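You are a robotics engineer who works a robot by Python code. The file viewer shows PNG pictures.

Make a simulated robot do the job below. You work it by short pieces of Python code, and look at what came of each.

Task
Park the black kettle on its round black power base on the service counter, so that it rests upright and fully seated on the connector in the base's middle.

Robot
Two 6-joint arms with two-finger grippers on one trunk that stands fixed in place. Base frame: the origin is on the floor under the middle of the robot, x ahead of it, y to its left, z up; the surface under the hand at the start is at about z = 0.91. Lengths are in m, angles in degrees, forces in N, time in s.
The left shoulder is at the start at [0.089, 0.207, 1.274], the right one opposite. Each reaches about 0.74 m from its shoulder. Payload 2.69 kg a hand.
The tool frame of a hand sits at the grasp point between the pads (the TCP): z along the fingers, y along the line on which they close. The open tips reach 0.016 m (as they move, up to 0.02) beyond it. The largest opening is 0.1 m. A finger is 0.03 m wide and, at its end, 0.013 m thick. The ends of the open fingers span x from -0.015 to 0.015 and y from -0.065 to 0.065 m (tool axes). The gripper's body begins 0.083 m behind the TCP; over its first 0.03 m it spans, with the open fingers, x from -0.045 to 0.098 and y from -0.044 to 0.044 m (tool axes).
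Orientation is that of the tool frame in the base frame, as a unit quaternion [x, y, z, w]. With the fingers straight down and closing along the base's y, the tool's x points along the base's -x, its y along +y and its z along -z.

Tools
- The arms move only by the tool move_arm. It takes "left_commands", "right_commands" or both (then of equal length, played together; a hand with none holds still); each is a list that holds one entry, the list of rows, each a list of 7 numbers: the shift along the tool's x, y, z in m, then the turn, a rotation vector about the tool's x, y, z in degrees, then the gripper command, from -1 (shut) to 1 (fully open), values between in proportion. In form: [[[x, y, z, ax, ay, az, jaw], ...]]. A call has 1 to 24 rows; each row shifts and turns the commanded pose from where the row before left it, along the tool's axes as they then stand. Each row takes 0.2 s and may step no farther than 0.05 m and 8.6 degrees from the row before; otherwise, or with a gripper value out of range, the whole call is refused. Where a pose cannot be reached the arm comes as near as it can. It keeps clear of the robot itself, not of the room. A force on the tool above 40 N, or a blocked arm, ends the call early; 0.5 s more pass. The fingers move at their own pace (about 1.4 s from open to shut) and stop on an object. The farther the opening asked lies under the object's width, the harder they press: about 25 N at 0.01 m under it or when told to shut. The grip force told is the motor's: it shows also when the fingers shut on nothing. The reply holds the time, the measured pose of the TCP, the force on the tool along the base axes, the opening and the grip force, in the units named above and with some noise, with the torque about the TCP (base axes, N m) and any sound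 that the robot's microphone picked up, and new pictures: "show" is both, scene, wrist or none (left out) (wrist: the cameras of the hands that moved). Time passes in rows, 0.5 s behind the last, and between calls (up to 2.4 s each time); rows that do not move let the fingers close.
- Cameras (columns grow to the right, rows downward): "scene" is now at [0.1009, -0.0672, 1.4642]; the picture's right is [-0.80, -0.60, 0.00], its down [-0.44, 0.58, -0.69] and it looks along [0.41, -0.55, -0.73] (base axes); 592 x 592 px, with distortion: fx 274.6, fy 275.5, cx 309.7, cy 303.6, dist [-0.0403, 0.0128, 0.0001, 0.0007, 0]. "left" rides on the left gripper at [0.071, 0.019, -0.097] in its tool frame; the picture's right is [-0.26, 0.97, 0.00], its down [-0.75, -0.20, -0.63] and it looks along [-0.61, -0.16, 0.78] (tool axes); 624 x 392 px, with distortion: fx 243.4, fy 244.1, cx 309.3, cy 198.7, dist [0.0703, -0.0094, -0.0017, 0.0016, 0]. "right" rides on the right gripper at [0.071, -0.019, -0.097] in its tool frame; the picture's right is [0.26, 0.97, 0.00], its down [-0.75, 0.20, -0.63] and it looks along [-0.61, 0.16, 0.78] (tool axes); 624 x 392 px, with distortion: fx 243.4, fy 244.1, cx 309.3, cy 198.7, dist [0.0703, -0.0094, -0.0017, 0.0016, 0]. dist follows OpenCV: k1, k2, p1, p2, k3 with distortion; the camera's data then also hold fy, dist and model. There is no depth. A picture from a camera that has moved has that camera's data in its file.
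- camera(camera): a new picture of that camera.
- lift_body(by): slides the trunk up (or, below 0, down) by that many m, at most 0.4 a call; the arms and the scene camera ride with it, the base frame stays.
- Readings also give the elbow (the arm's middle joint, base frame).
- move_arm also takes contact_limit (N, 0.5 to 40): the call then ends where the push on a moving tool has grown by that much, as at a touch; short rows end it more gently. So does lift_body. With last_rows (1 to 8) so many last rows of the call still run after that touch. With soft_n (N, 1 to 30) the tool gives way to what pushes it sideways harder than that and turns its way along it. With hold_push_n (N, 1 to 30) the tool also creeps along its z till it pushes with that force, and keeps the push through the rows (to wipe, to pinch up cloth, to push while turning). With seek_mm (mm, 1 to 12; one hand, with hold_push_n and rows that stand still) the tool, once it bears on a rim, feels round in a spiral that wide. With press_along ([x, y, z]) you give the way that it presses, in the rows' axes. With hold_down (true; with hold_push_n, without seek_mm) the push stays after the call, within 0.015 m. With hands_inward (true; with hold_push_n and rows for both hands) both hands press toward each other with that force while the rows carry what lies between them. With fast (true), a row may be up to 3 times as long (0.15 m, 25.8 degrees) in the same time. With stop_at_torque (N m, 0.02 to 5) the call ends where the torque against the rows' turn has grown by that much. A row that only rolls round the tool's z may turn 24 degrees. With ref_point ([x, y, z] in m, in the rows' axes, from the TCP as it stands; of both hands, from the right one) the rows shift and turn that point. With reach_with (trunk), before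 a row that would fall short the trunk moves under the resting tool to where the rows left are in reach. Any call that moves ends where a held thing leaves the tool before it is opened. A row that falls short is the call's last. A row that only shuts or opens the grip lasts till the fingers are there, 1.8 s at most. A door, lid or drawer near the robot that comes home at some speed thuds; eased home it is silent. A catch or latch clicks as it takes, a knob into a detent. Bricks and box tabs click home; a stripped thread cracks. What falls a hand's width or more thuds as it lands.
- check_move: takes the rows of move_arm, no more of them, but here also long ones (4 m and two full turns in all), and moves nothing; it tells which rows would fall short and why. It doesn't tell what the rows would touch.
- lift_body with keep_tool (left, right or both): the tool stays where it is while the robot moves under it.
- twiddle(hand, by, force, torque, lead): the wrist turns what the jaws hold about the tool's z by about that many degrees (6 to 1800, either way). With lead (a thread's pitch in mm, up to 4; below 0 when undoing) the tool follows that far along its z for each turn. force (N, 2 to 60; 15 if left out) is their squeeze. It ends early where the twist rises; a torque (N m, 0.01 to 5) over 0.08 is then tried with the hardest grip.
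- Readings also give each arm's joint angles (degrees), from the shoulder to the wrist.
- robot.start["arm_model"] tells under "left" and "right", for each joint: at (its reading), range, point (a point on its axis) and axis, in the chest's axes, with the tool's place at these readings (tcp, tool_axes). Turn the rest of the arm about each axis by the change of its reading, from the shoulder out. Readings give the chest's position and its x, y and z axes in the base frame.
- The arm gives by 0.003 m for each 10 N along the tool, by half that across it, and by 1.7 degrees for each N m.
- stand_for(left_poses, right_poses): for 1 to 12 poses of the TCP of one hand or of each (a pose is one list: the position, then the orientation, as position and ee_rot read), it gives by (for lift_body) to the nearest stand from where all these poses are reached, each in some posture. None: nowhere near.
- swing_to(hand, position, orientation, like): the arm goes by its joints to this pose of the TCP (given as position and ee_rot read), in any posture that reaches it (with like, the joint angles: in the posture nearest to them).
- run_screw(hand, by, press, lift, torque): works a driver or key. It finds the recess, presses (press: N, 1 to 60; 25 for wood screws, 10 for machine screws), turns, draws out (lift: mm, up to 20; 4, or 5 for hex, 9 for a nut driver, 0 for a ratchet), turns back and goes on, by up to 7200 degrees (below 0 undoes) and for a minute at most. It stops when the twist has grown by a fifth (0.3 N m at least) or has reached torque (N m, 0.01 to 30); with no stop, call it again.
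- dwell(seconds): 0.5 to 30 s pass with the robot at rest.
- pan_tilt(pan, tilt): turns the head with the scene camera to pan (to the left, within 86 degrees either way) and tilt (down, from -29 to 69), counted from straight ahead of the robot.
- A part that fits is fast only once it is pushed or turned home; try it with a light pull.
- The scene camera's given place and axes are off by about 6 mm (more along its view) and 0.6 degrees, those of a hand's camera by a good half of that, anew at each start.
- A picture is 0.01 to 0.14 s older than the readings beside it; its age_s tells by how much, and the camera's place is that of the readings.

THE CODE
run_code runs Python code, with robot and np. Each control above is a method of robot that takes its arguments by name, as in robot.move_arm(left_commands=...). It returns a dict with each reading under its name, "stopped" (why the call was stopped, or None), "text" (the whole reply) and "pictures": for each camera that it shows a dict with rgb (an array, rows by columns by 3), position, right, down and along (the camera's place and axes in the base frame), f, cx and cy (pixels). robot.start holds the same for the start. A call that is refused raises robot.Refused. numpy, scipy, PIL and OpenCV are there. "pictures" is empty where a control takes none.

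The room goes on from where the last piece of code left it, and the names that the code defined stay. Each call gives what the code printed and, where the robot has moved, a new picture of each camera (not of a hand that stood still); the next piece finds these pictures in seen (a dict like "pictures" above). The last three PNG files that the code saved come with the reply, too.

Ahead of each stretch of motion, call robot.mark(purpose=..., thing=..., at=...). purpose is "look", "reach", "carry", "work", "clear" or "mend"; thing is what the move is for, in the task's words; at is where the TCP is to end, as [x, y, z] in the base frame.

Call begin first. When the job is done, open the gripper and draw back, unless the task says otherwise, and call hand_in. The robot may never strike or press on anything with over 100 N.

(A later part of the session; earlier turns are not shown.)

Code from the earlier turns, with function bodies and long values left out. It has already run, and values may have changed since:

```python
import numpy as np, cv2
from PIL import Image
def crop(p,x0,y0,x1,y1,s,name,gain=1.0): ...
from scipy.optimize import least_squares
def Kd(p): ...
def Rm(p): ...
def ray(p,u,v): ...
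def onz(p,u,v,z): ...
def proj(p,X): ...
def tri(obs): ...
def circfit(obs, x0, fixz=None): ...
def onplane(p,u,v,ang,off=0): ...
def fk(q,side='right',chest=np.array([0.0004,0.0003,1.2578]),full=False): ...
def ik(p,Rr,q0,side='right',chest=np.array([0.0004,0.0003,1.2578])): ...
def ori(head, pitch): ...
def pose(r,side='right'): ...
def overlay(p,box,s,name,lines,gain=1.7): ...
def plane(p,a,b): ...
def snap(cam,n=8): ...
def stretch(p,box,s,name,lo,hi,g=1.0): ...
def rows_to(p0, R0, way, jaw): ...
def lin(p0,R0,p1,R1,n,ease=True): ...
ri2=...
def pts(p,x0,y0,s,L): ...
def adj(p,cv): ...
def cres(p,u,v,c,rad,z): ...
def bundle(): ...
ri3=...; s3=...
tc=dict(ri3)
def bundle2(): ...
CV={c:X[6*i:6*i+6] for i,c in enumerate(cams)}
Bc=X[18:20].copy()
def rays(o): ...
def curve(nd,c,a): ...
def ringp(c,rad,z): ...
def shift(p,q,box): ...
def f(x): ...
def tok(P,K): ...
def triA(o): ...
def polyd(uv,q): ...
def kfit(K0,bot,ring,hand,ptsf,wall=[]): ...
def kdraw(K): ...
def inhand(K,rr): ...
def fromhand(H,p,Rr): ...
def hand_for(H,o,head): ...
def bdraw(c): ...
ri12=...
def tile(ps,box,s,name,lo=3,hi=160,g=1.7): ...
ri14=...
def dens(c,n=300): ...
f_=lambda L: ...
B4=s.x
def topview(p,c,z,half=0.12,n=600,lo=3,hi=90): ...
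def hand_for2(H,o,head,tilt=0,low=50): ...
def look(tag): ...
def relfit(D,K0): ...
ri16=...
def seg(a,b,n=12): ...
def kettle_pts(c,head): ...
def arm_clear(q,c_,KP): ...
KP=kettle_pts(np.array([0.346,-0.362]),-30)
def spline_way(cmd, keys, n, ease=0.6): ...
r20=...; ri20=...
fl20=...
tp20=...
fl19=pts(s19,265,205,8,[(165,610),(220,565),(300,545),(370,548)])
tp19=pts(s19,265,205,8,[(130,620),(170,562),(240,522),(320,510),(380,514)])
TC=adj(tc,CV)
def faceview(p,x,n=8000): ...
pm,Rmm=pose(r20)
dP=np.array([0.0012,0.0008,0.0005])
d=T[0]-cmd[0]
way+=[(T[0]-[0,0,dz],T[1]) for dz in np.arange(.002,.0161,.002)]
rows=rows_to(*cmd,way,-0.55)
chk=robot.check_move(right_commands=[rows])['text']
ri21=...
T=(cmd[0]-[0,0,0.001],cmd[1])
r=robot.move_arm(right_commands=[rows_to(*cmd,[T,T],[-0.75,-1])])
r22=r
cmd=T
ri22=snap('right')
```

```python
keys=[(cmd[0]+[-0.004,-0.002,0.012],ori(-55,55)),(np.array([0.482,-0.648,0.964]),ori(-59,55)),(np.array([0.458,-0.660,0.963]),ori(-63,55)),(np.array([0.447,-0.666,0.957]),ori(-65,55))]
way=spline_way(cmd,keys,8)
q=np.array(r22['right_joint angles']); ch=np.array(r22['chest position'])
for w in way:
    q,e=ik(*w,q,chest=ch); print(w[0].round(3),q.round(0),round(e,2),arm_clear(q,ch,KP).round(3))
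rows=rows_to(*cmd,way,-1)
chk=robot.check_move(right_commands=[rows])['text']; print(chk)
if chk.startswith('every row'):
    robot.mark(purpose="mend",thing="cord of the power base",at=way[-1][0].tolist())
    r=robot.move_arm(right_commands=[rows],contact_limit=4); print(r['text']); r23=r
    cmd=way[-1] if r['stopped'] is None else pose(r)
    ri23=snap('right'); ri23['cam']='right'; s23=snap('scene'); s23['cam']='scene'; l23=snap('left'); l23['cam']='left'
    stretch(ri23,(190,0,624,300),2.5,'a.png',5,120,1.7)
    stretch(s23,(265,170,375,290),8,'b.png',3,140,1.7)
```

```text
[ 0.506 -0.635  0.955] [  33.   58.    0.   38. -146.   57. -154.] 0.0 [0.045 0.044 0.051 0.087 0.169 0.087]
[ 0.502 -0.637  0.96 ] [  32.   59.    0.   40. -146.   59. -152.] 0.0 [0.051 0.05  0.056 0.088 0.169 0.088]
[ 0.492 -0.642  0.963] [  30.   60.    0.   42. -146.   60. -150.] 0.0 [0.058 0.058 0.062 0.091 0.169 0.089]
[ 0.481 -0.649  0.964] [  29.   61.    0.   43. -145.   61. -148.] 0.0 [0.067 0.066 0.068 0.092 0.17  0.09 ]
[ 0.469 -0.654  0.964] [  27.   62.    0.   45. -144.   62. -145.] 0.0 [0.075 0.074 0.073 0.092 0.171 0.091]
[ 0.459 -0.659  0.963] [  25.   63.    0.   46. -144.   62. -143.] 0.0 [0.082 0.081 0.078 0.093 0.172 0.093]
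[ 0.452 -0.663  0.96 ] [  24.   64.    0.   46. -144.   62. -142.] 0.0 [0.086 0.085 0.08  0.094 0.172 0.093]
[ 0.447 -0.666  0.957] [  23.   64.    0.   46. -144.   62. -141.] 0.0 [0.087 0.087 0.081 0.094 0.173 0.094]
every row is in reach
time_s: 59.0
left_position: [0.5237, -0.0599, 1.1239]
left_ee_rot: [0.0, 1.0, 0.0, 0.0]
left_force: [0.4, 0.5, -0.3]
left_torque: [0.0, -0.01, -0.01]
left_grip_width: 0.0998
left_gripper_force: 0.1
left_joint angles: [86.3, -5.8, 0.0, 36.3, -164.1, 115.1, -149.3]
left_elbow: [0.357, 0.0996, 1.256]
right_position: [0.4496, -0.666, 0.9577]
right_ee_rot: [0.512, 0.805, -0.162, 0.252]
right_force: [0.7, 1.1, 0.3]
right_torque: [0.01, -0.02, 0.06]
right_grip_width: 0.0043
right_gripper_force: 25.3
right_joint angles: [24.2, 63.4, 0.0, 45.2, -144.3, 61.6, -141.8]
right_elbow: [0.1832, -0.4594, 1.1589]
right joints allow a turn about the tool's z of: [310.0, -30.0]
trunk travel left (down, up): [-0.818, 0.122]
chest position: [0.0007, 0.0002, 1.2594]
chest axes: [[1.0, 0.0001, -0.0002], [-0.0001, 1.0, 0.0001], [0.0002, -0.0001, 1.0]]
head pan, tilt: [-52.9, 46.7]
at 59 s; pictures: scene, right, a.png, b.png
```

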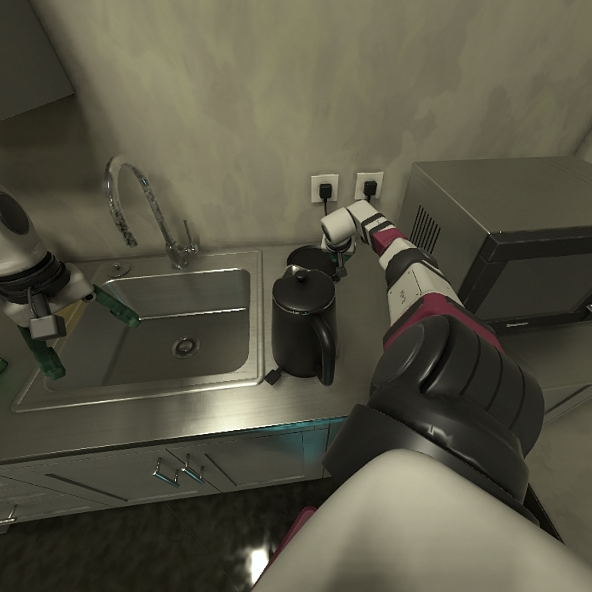

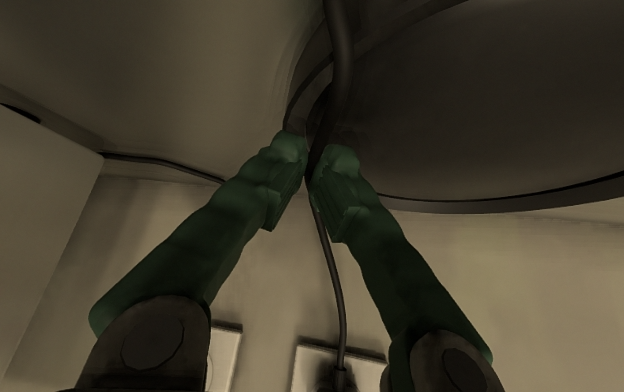

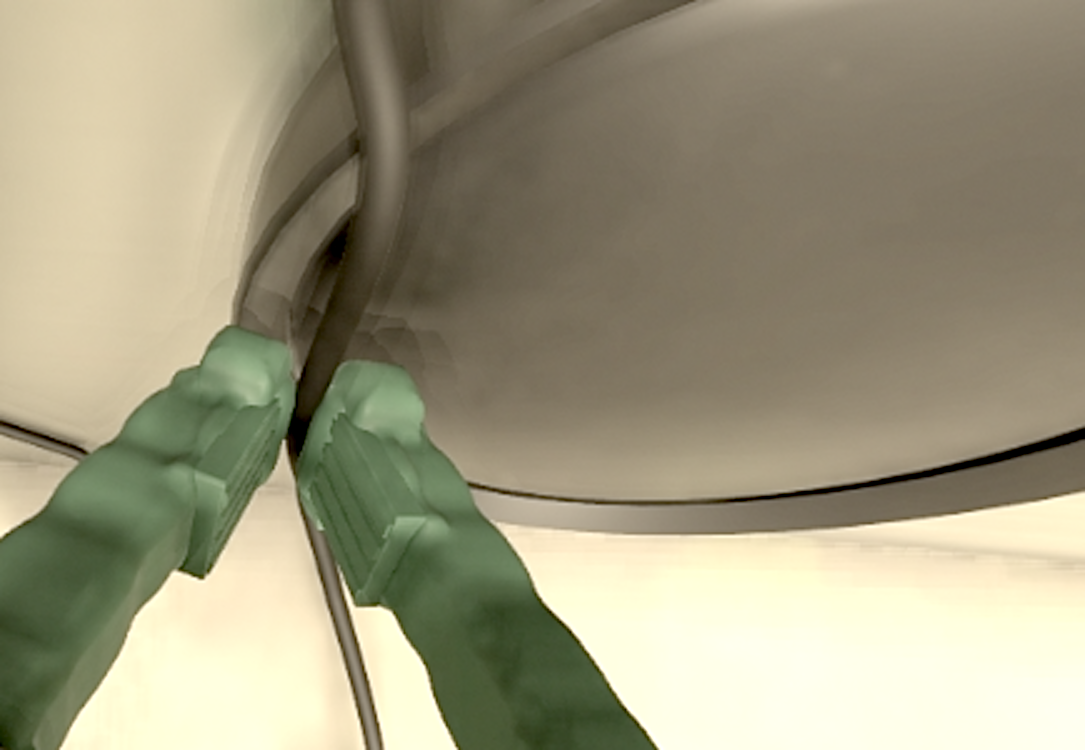

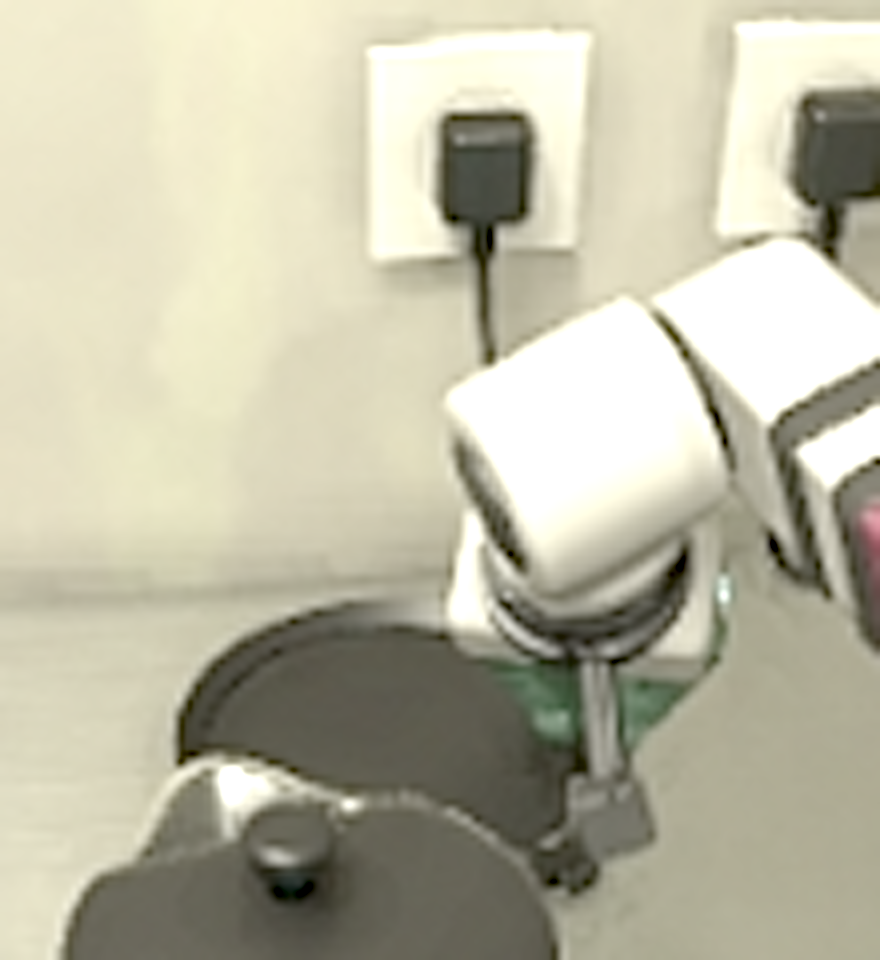

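```python
A23=adj(ri23,CV)
fl=pts(ri23,190,0,2.5,[(490,489),(600,501),(720,499),(850,484),(980,459),(1075,432),(312,270),(335,228)])
tp=pts(ri23,190,0,2.5,[(520,525),(620,534),(740,532),(870,523),(1000,507),(1075,493),(238,305),(255,250),(300,195)])
ZF,RF,ZT,RT=0.9245,0.079,0.9325,0.0905
def basefit(flo,top,x0):
    f_=lambda L:[(adj(p,CV),u,v) for p,u,v in L]; flo,top=f_(flo),f_(top)
    s=least_squares(lambda c:[cres(p,u,v,c,RF,ZF) for p,u,v in flo]+[cres(p,u,v,c,RT,ZT) for p,u,v in top],x0,x_scale=.01,loss='soft_l1'); print(s.x,s.x-Bc,np.linalg.norm(s.x-Bc).round(4),s.fun.round(1)); return s.x
B6=basefit(fl,tp,[.53,-.64])
_=basefit(pts(s23,265,170,8,[(205,715),(260,657),(340,628),(420,630)]),pts(s23,265,170,8,[(178,720),(215,660),(290,615),(370,598),(430,598)]),[.53,-.64])
_=basefit(fl19,tp19,[.53,-.64]); _=basefit(fl20,tp20,[.53,-.64])
print('hairpin',onz(adj(s23,CV),265+578/8,170+878/8,0.92), onz(adj(s23,CV),265+548/8,170+868/8,0.92))
for u,v in[(362,0),(378,70),(385,140),(378,215),(355,280),(325,350),(305,410)]:
    print([onz(A23,190+u/2.5,v/2.5,z).round(3).tolist() for z in(0.93,0.94,0.95)])
L=[(ringp(B6,RF,ZF),(0,255,0)),(ringp(B6,RT,ZT),(255,0,255))]
overlay(A23,(190,0,624,300),2,'a.png',L)
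stretch(s23,(305,250,355,295),18,'b.png',3,100,1.7)
stretch(l23,(0,120,120,260),6,'c.png',3,120,1.7)
```

```text
[ 0.514  -0.6298] [-0.0104 -0.0507] 0.0517 [-0.4 -0.2  0.   0.3  0.1  0.6  0.9 -0.2  0.6  0.4  1.2  1.1  0.5  0.8
  0.5 -1.2  0.9]
[ 0.5092 -0.624 ] [-0.0152 -0.0449] 0.0474 [-0.7 -0.7 -0.6  0.3  0.6  0.5  0.2  0.2  0.2]
[ 0.5423 -0.6172] [ 0.0179 -0.0381] 0.0421 [-0.2 -0.1  0.3  0.5  0.4 -0.  -0.4 -0.2 -0.1]
[ 0.5475 -0.619 ] [ 0.0231 -0.0399] 0.0461 [ 0.3 -0.6 -1.  -0.8  0.1  0.1  0.2  0.1  0.7 -0.4 -0.8  0.3  0.3 -0.5
  0.8  0.2 -0.6  0.2  0.8  1.1  2.2  2.   1.4  0.3  1.6 -5.7 -1.3  2.1]
hairpin [ 0.4114 -0.6043  0.92  ] [ 0.4234 -0.6021  0.92  ]
[[0.415, -0.616, 0.93], [0.411, -0.611, 0.94], [0.407, -0.605, 0.95]]
[[0.421, -0.62, 0.93], [0.416, -0.614, 0.94], [0.412, -0.607, 0.95]]
[[0.428, -0.626, 0.93], [0.422, -0.619, 0.94], [0.417, -0.611, 0.95]]
[[0.436, -0.635, 0.93], [0.429, -0.627, 0.94], [0.422, -0.618, 0.95]]
[[0.444, -0.648, 0.93], [0.436, -0.638, 0.94], [0.428, -0.627, 0.95]]
[[0.455, -0.67, 0.93], [0.445, -0.656, 0.94], [0.435, -0.642, 0.95]]
[[0.47, -0.696, 0.93], [0.458, -0.678, 0.94], [0.446, -0.661, 0.95]]
at 59 s; pictures: a.png, b.png, c.png
```

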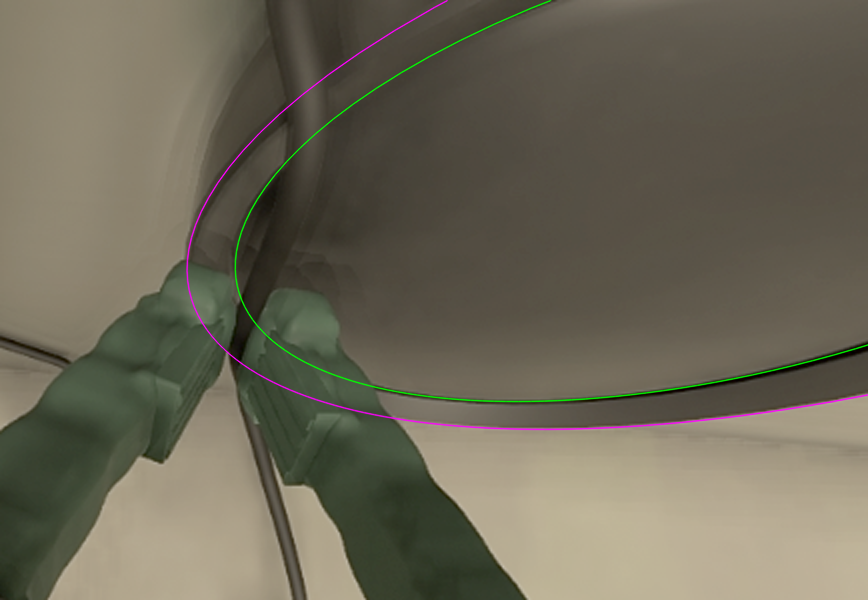

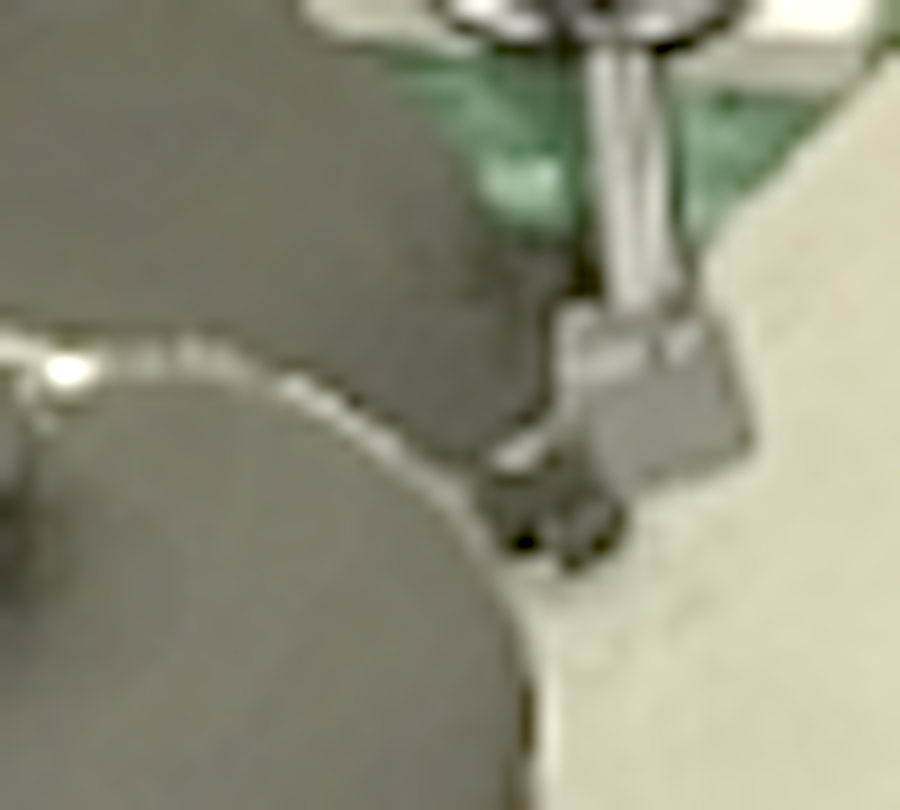

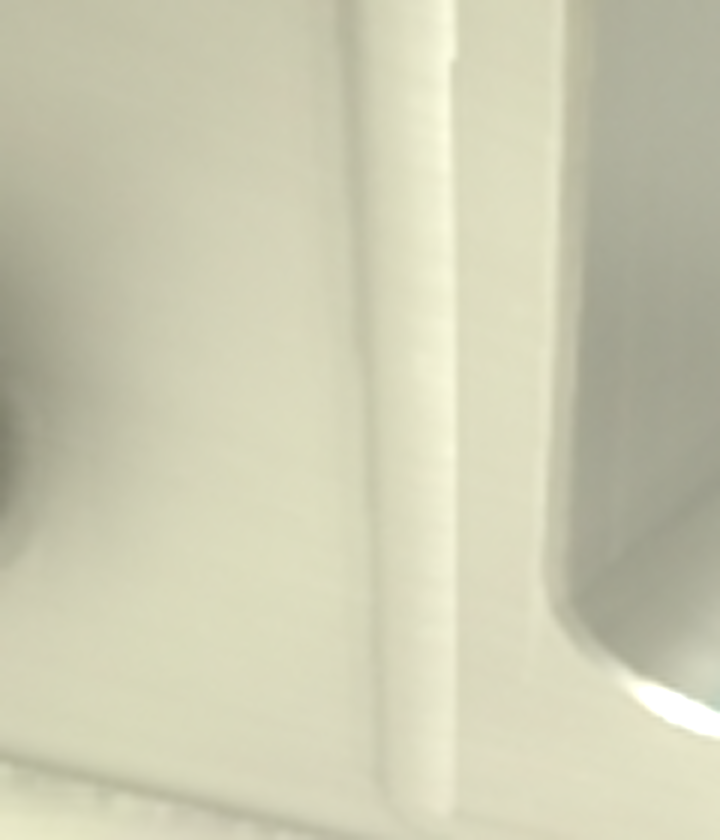

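```python
T=(cmd[0]+[-0.005,0.011,0.022],ori(-65,47))
way=lin(*cmd,*T,5); rows=rows_to(*cmd,way,-1)
q,e=ik(*T,np.array(r23['right_joint angles']),chest=ch); print(q.round(0),e,arm_clear(q,ch,KP))
chk=robot.check_move(right_commands=[rows])['text']; print(chk)
def look2():
    a,b=snap('right'),snap('scene'); a['cam'],b['cam']='right','scene'
    stretch(a,(190,0,624,300),2.5,'a.png',5,120,1.7); stretch(b,(275,225,365,295),11,'b.png',3,120,1.7); return a,b
if chk.startswith('every row'):
    robot.mark(purpose="mend",thing="cord of the power base",at=T[0].tolist())
    r=robot.move_arm(right_commands=[rows],contact_limit=4); print(r['text']); r24=r
    cmd=T if r['stopped'] is None else pose(r)
    ri24,s24=look2(); print('base shift in scene px',shift(s23,s24,(285,242,318,262)))
    overlay(adj(ri24,CV),(190,0,624,300),2,'c.png',[(ringp(B6,RF,ZF),(0,255,0)),(ringp(B6,RT,ZT),(255,0,255))])
```

```text
[  15.   66.    0.   64. -150.   64. -128.] 1.827623722663898e-14 [0.1153 0.1014 0.0652 0.062  0.1533 0.0793]
every row is in reach
time_s: 60.8
left_position: [0.5239, -0.0605, 1.1238]
left_ee_rot: [0.0, 1.0, 0.0, 0.0]
left_force: [0.1, 0.2, 0.2]
left_torque: [-0.02, 0.01, 0.0]
left_grip_width: 0.0998
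left_gripper_force: 0.1
left_joint angles: [86.2, -5.7, 0.0, 36.3, -164.1, 115.2, -149.3]
left_elbow: [0.357, 0.0996, 1.256]
right_position: [0.4423, -0.6562, 0.9787]
right_ee_rot: [0.499, 0.787, -0.197, 0.306]
right_force: [-1.1, 0.2, -2.4]
right_torque: [-0.02, 0.0, 0.04]
right_grip_width: 0.0043
right_gripper_force: 25.0
right_joint angles: [15.4, 66.4, 0.0, 63.6, -149.5, 64.4, -128.2]
right_elbow: [0.1515, -0.4716, 1.1599]
right joints allow a turn about the tool's z of: [300.0, -40.0]
trunk travel left (down, up): [-0.818, 0.122]
chest position: [0.0002, -0.0006, 1.2606]
chest axes: [[1.0, -0.0003, -0.0003], [0.0003, 1.0, 0.0006], [0.0003, -0.0006, 1.0]]
head pan, tilt: [-52.9, 46.7]
base shift in scene px [2.8489 0.5506]
at 61 s; pictures: scene, right, a.png, b.png, c.png
```

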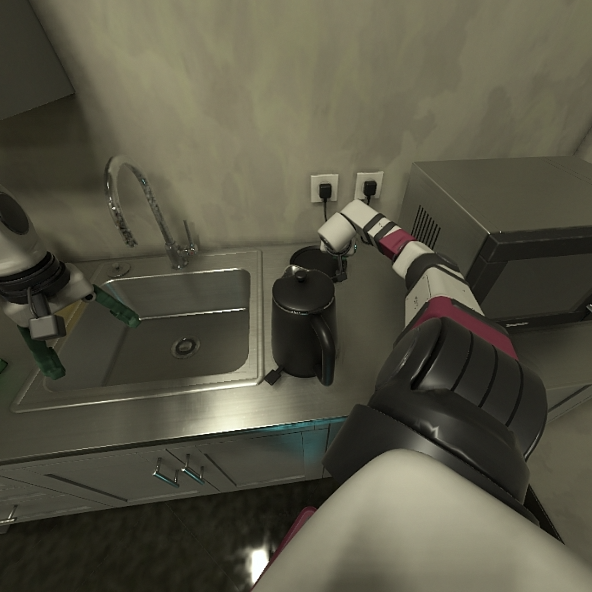

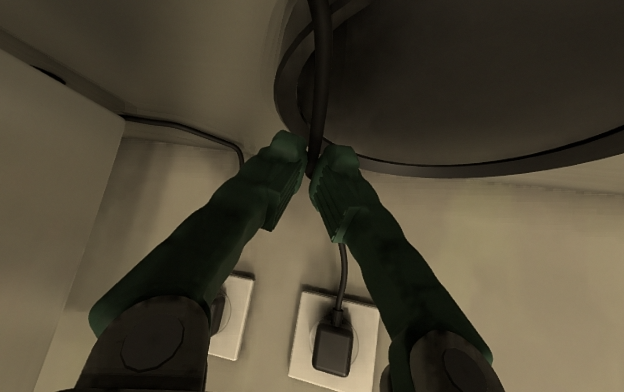

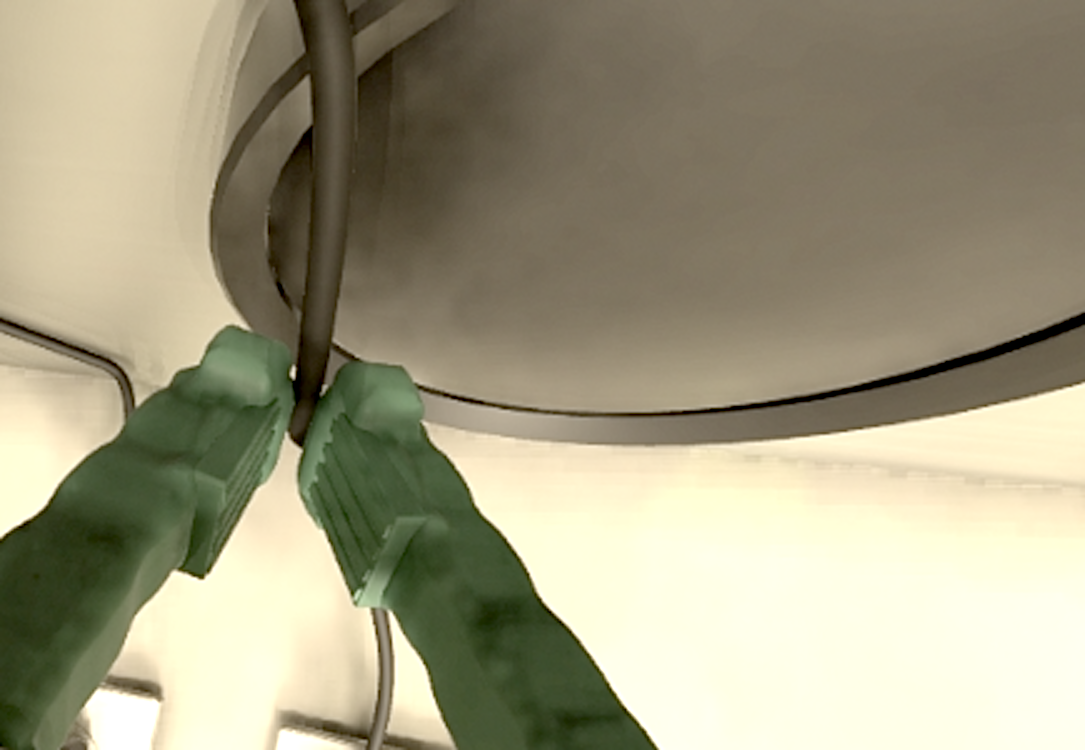

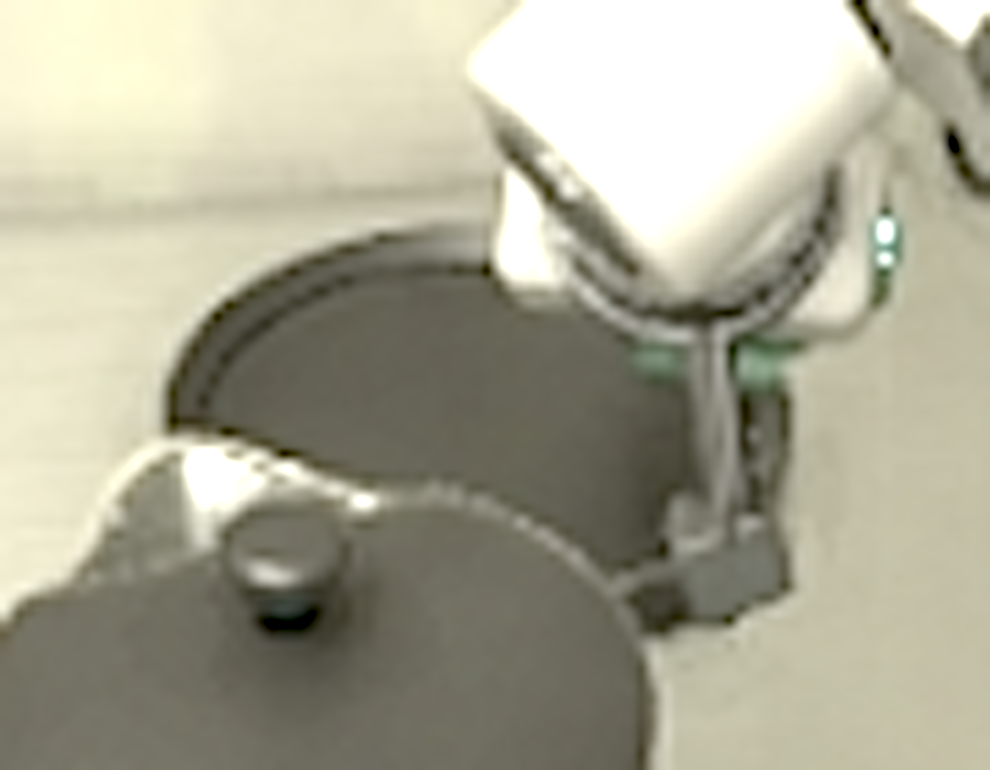

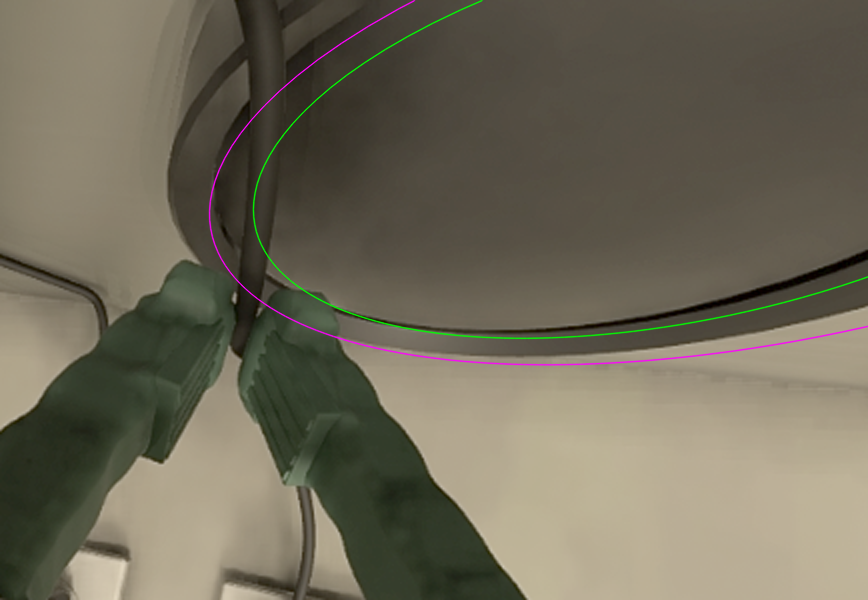

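```python
T=(np.array([0.438,-0.664,0.959]),ori(-65,55))
way=lin(*cmd,*T,4); rows=rows_to(*cmd,way+[T],[-1]*4+[-0.6])
chk=robot.check_move(right_commands=[rows])['text']; print(chk)
if chk.startswith('every row'):
    robot.mark(purpose="mend",thing="cord of the power base",at=T[0].tolist())
    r=robot.move_arm(right_commands=[rows]); print(r['text']); r25=r; cmd=T
    ri25,s25=look2()
```

```text
every row is in reach
time_s: 62.9
left_position: [0.5237, -0.0601, 1.1239]
left_ee_rot: [0.0, 1.0, 0.0, 0.0]
left_force: [-0.1, -0.3, -0.2]
left_torque: [-0.01, 0.0, -0.03]
left_grip_width: 0.0998
left_gripper_force: 0.0
left_joint angles: [86.3, -5.8, 0.0, 36.3, -164.1, 115.1, -149.3]
left_elbow: [0.357, 0.0996, 1.256]
right_position: [0.4374, -0.6652, 0.9579]
right_ee_rot: [0.51, 0.806, -0.162, 0.253]
right_force: [0.0, 0.7, 1.3]
right_torque: [-0.02, 0.0, 0.03]
right_grip_width: 0.0205
right_gripper_force: 0.6
right_joint angles: [20.0, 65.1, 0.0, 50.2, -142.1, 62.4, -139.6]
right_elbow: [0.1676, -0.4689, 1.1603]
right joints allow a turn about the tool's z of: [310.0, -30.0]
trunk travel left (down, up): [-0.818, 0.122]
chest position: [-0.0001, -0.0006, 1.2597]
chest axes: [[1.0, 0.0, -0.0002], [0.0, 1.0, 0.0], [0.0002, 0.0, 1.0]]
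head pan, tilt: [-52.9, 46.7]
at 63 s; pictures: scene, right, a.png, b.png
```

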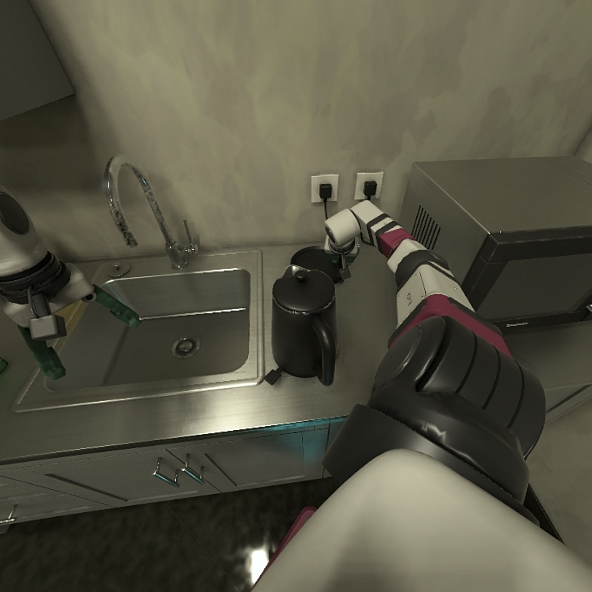

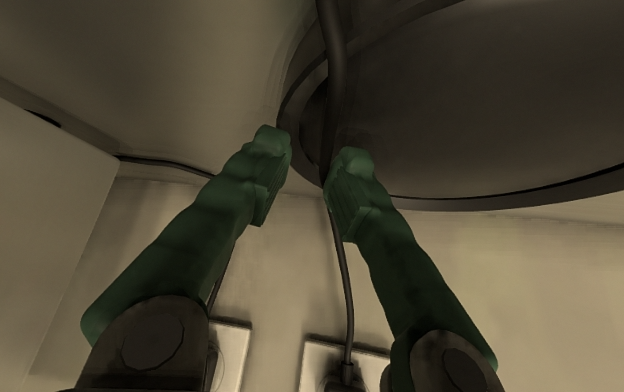

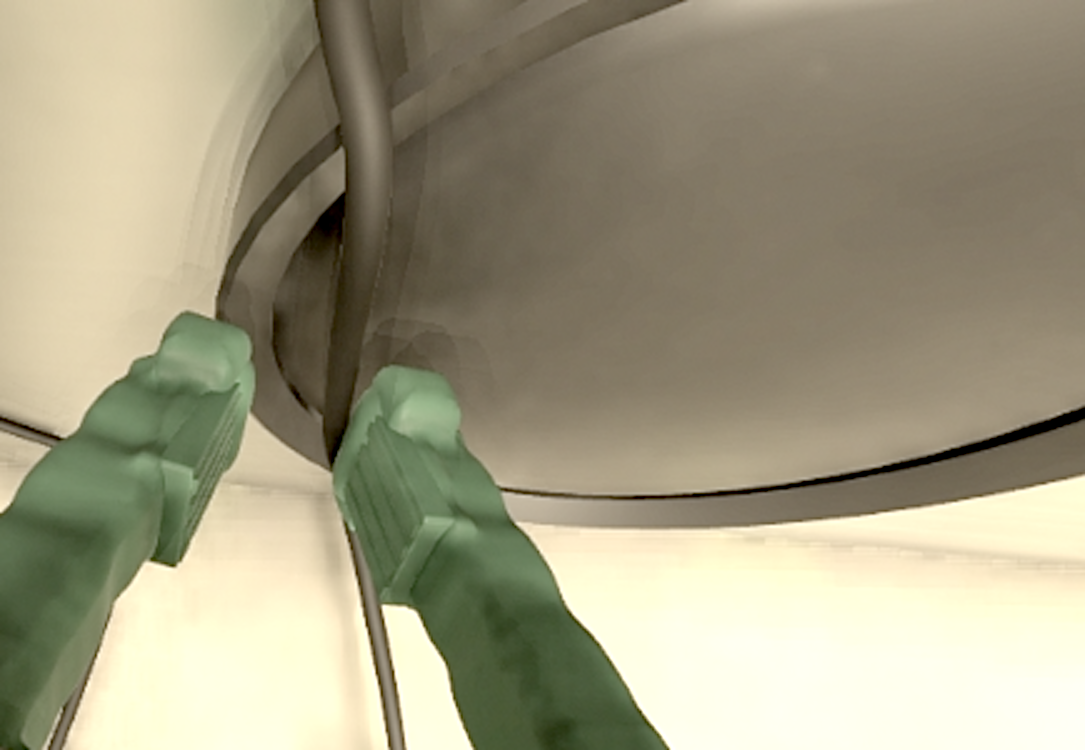

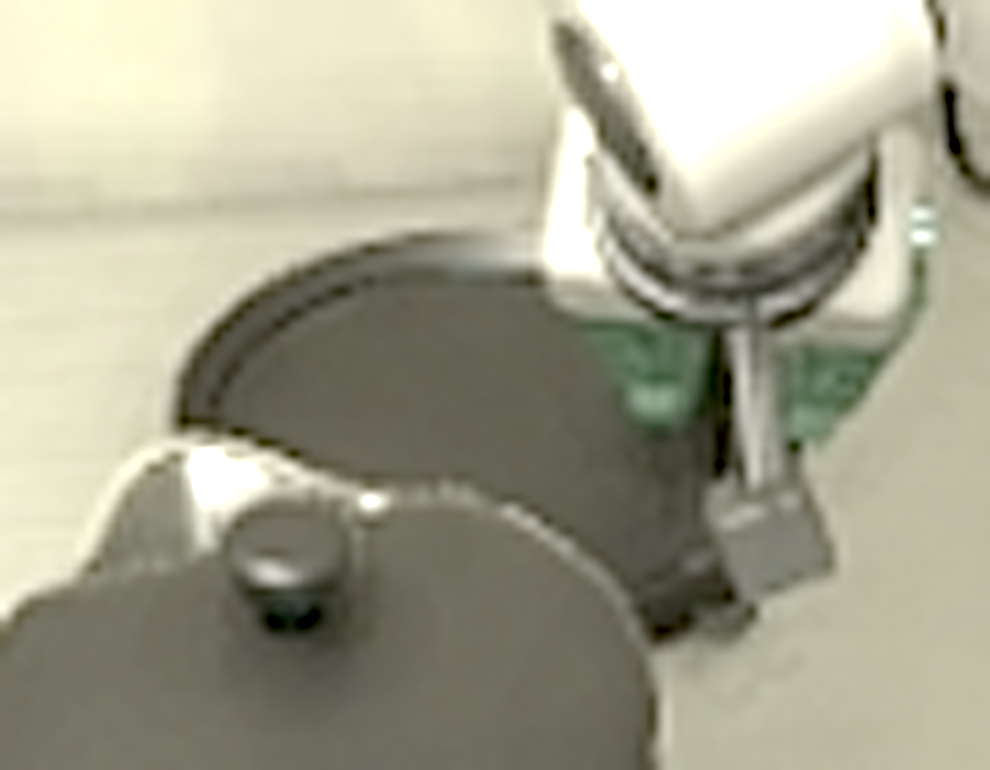

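```python
T=(cmd[0]+[0.012,0.012,0.035],ori(-62,58))
way=lin(*cmd,*T,4); rows=rows_to(*cmd,way,-0.3)
chk=robot.check_move(right_commands=[rows])['text']; print(chk)
if chk.startswith('every row'):
    robot.mark(purpose="mend",thing="cord of the power base",at=T[0].tolist())
    r=robot.move_arm(right_commands=[rows]); print(r['text']); r26=r; cmd=T
    ri26,s26=look2()
```

```text
every row is in reach
time_s: 64.1
left_position: [0.5238, -0.06, 1.1239]
left_ee_rot: [0.0, 1.0, 0.0, 0.0]
left_force: [0.7, 0.4, -0.9]
left_torque: [0.03, 0.01, 0.0]
left_grip_width: 0.0998
left_gripper_force: 0.1
left_joint angles: [86.2, -5.7, 0.0, 36.3, -164.1, 115.2, -149.3]
left_elbow: [0.357, 0.0996, 1.256]
right_position: [0.4498, -0.6539, 0.9938]
right_ee_rot: [0.494, 0.825, -0.144, 0.236]
right_force: [0.2, 0.0, -0.5]
right_torque: [0.01, 0.01, 0.0]
right_grip_width: 0.0346
right_gripper_force: 0.0
right_joint angles: [23.5, 67.8, 0.0, 51.5, -138.2, 68.9, -144.0]
right_elbow: [0.1758, -0.4692, 1.1796]
right joints allow a turn about the tool's z of: [310.0, -20.0]
trunk travel left (down, up): [-0.818, 0.122]
chest position: [-0.0002, -0.0008, 1.2597]
chest axes: [[1.0, -0.0002, -0.0002], [0.0002, 1.0, 0.0002], [0.0002, -0.0002, 1.0]]
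head pan, tilt: [-52.9, 46.7]
at 64 s; pictures: scene, right, a.png, b.png
```

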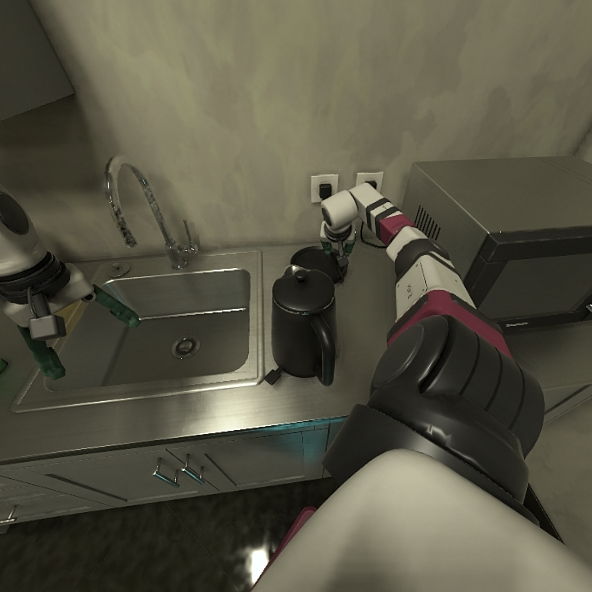

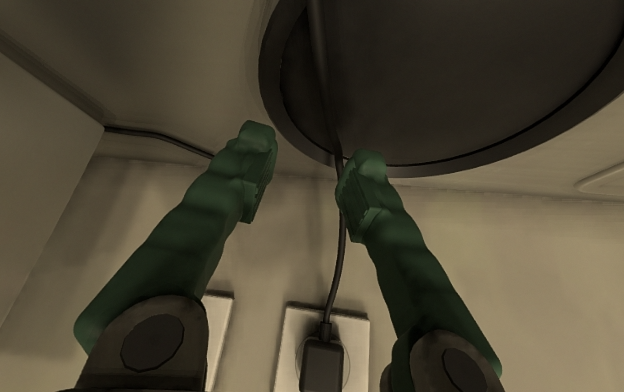

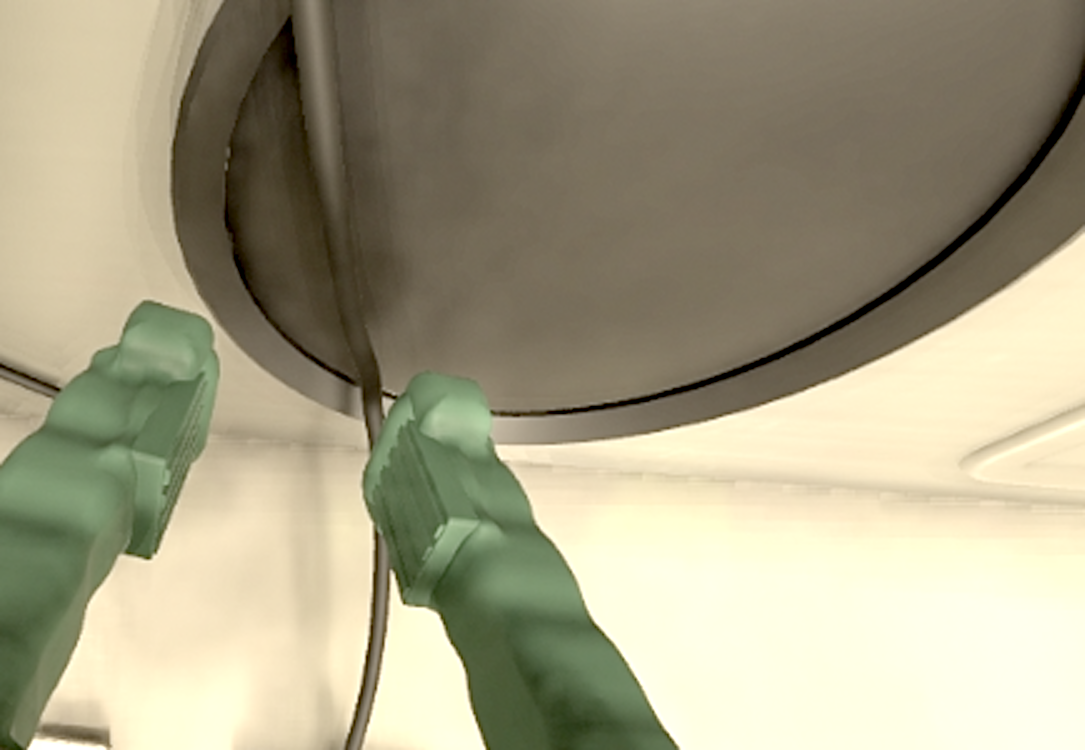

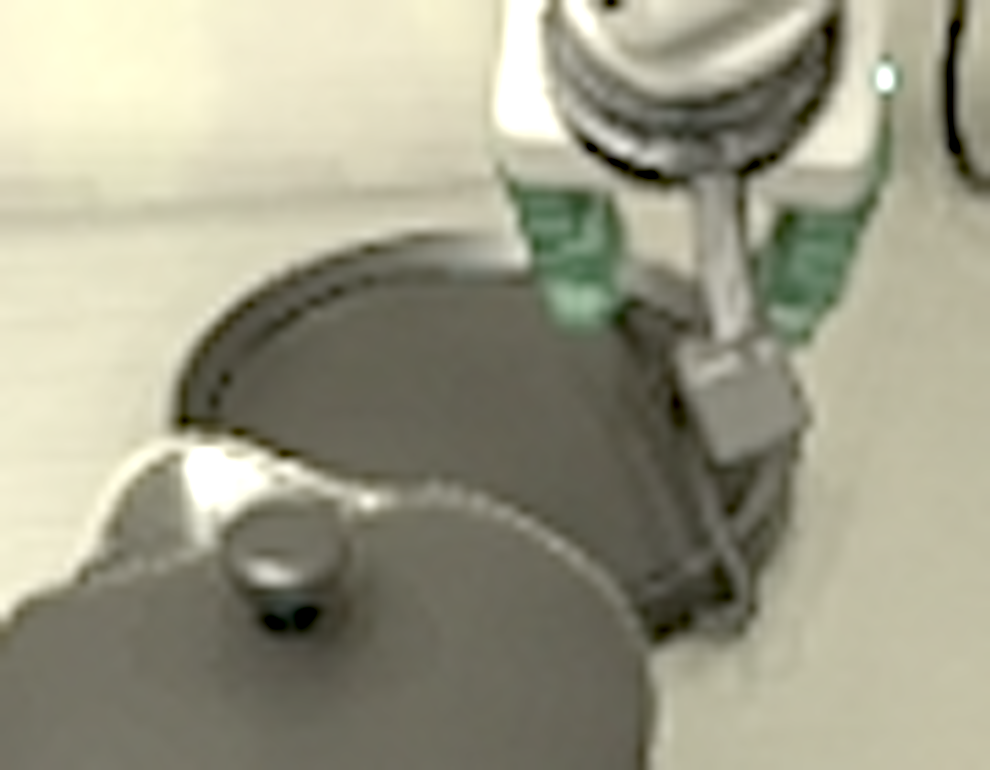

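```python
A26=adj(ri26,CV)
B7=basefit(pts(ri26,190,0,2.5,[(290,20),(243,100),(226,190),(245,280),(300,350),(345,378),(520,414),(640,400),(780,355),(900,288),(1000,205),(1070,110)]),pts(ri26,190,0,2.5,[(220,5),(180,95),(173,190),(205,300),(270,375),(340,412),(530,443),(650,432),(800,393),(950,325),(1060,245)]),[.5,-.63])
_=basefit(pts(s26,275,225,11,[(215,395),(280,315),(380,275),(480,268)]),pts(s26,275,225,11,[(175,400),(220,310),(320,250),(430,230),(500,230),(800,440)]),[.5,-.63])
for u,v in[(310,0),(320,100),(335,200),(350,290),(368,370),(375,420)]:
    P=onz(A26,190+u/2.5,v/2.5,0.929); d=P[:2]-B7; print(P.round(4),'r %.3f th %.0f'%(np.linalg.norm(d),np.degrees(np.arctan2(d[1],d[0]))%360))
A_=adj(s26,CV)
for u,v,z in[(705,618,.917),(735,628,.92),(738,590,.93),(715,545,.934),(695,500,.93)]:
    P=onz(A_,275+u/11,225+v/11,z); d=P[:2]-_; print(P.round(4),'r %.3f th %.0f'%(np.linalg.norm(d),np.degrees(np.arctan2(d[1],d[0]))%360))
Image.fromarray(np.concatenate([topview(ri26,B7,.929),topview(s26,B7,.929)],1)).save('a.png')
Image.fromarray(np.concatenate([topview(ri23,B6,.934),topview(ri21,np.array([.5475,-.619]),.931)],1)).save('b.png')
```

```text
[ 0.5007 -0.6298] [-0.0237 -0.0507] 0.056 [ 1.4 -0.3 -0.  -0.  -0.2  0.1  0.3  0.2 -0.2 -0.2 -0.4  0.6  0.4 -0.5
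  1.5  2.   1.2  1.8  2.3  2.   1.4  1.3  4.1]
[ 0.4965 -0.627 ] [-0.0279 -0.0479] 0.0554 [-0.1 -0.5 -0.4 -0.   0.8  0.1 -0.   0.3  0.5  0.3]
[ 0.4217 -0.6282  0.929 ] r 0.079 th 179
[ 0.4339 -0.6388  0.929 ] r 0.067 th 188
[ 0.4516 -0.6529  0.929 ] r 0.054 th 205
[ 0.4749 -0.6709  0.929 ] r 0.049 th 238
[ 0.5062 -0.6933  0.929 ] r 0.064 th 275
[ 0.5329 -0.7144  0.929 ] r 0.090 th 291
[ 0.4047 -0.6055  0.917 ] r 0.094 th 167
[ 0.3945 -0.6041  0.92  ] r 0.105 th 167
[ 0.3967 -0.6074  0.93  ] r 0.102 th 169
[ 0.4092 -0.615   0.934 ] r 0.088 th 172
[ 0.4262 -0.6316  0.93  ] r 0.070 th 184
at 64 s; pictures: a.png, b.png
```

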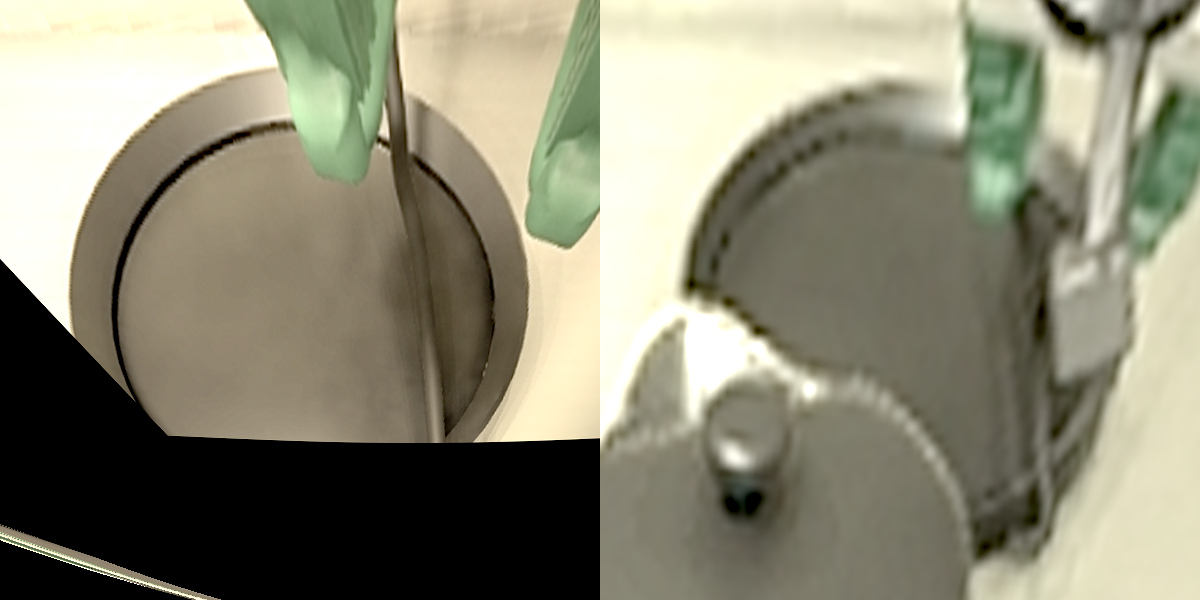

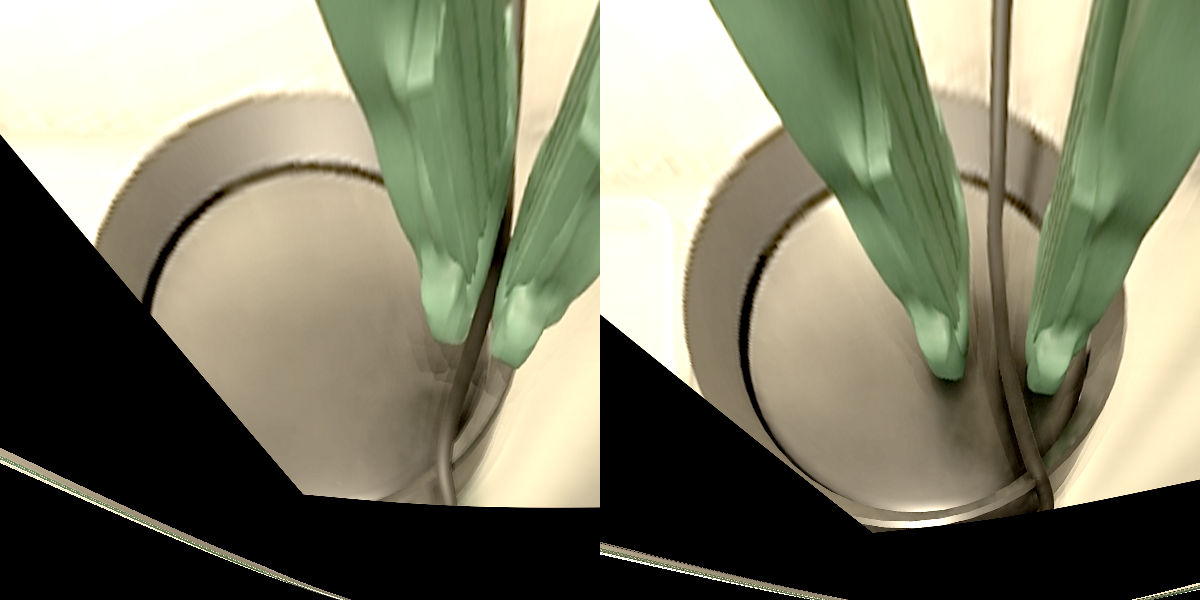

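```python
print('start, scene'); B0s=basefit(pts(s3,265,260,7,[(130,203),(180,168),(250,150),(310,157),(360,175)]),pts(s3,265,260,7,[(100,205),(150,155),(210,131),(280,125),(350,138)]),Bc)
print('start, right'); B0r=basefit(pts(ri2,170,130,7,[(247,420),(252,475),(300,562),(360,607),(440,645),(530,660),(610,650),(680,618),(725,575)]),pts(ri2,170,130,7,[(235,550),(310,625),(380,662),(460,686),(540,693),(630,681),(710,641),(765,575)]),Bc)
def ang(P,c): d=P[:2]-c; return round(float(np.linalg.norm(d)),4),round(float(np.degrees(np.arctan2(d[1],d[0]))%360),1)
print('exit at start',ang(onz(adj(ri2,CV),170+490/7,130+228/7,0.919),Bc),ang(onz(adj(ri2,CV),170+462/7,130+267/7,0.93),Bc))
print('exit r12',ang(onz(adj(ri12,CV),205+408/6,97/6,0.918),np.array([.5452,-.6124])))
print('exit r14',ang(onz(adj(ri14,CV),150+347/8,55+175/8,0.918),B4))
print('exit r16',ang(onz(adj(ri16,CV),205+335/6,132/6,0.918),np.array([.5475,-.62])))
for nm,p,c,uv in[('r20',ri20,[.5475,-.619],(130+403/3,0)),('r21',ri21,[.5475,-.619],(190+290/4,205/4)),('r23',ri23,B6,(190+383/2.5,135/2.5)),('r24',ri24,[.502,-.629],(190+328/2.5,40/2.5)),('r25',ri25,B7,(190+365/2.5,120/2.5))]:
    print(nm,'rim crossing',ang(onz(adj(p,CV),*uv,0.934),np.array(c)))
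ch=np.array(r26['chest position']); q=np.array(r26['right_joint angles'])
for P,h,pi in[([.503,-.618,.948],-68,55),([.548,-.602,.948],-57,55),([.548,-.602,.948],-57,50),([.52,-.655,.948],-52,53),([.46,-.69,.975],-70,45),([.455,-.695,.95],-85,45),([.445,-.66,.95],-100,50)]:
    q2,e=ik(np.array(P),ori(h,pi),q,chest=ch); print(P,h,pi,q2.round(0),round(e,2),arm_clear(q2,ch,KP).round(3))
```

```text
start, scene
[ 0.5216 -0.5738] [-0.0027  0.0053] 0.006 [-0.2 -0.3 -0.4  0.2  0.4  0.7  0.1 -0.1 -0.  -0. ]
start, right
[ 0.5202 -0.5759] [-0.0042  0.0032] 0.0053 [ 1.2  0.6 -0.4 -0.2 -0.6 -0.7 -0.4  0.   0.2  0.3 -0.1  0.1  0.2  0.4
  0.4  0.8  1.1]
exit at start (0.091, 153.5) (0.0841, 157.5)
exit r12 (0.0937, 162.6)
exit r14 (0.0924, 165.4)
exit r16 (0.0936, 166.6)
r20 rim crossing (0.0912, 172.5)
r21 rim crossing (0.0934, 171.5)
r23 rim crossing (0.0892, 175.4)
r24 rim crossing (0.0887, 176.9)
r25 rim crossing (0.0909, 174.9)
[0.503, -0.618, 0.948] -68 55 [  35.   54.    0.   42. -159.   66. -135.] 0.0 [0.028 0.023 0.028 0.062 0.154 0.064]
[0.548, -0.602, 0.948] -57 55 [  44.   51.    0.   28. -158.   56. -150.] 0.0 [0.013 0.006 0.015 0.068 0.167 0.078]
[0.548, -0.602, 0.948] -57 50 [  38.   51.    0.   38. -161.   56. -143.] 0.0 [0.009 0.    0.009 0.054 0.161 0.073]
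[0.52, -0.655, 0.948] -52 53 [  43.   56.    0.   16. -144.   44. -169.] 0.0 [0.035 0.033 0.045 0.105 0.191 0.111]
[0.46, -0.69, 0.975] -70 45 [  26.   62.    0.   46. -157.   58. -132.] 0.0 [0.076 0.074 0.073 0.092 0.189 0.109]
[0.455, -0.695, 0.95] -85 45 [  33.   59.    0.   35. -164.   59. -122.] 1.67 [0.051 0.052 0.061 0.101 0.192 0.106]
[0.445, -0.66, 0.95] -100 50 [  33.   58.    0.   41. -164.   76. -109.] 2.38 [0.047 0.046 0.052 0.086 0.164 0.08 ]
at 64 s; pictures: none, as the robot has not moved
```

```python
from PIL import Image
a=robot.camera(camera='scene'); b=robot.camera(camera='right')
Image.fromarray(a['pictures']['scene']['rgb']).resize((1184,1184),Image.LANCZOS).save('sc.png')
Image.fromarray(b['pictures']['right']['rgb']).resize((1248,784),Image.LANCZOS).save('ri.png')
print(b['text'])
```

```text
taken
at 64 s; pictures: sc.png, ri.png
```

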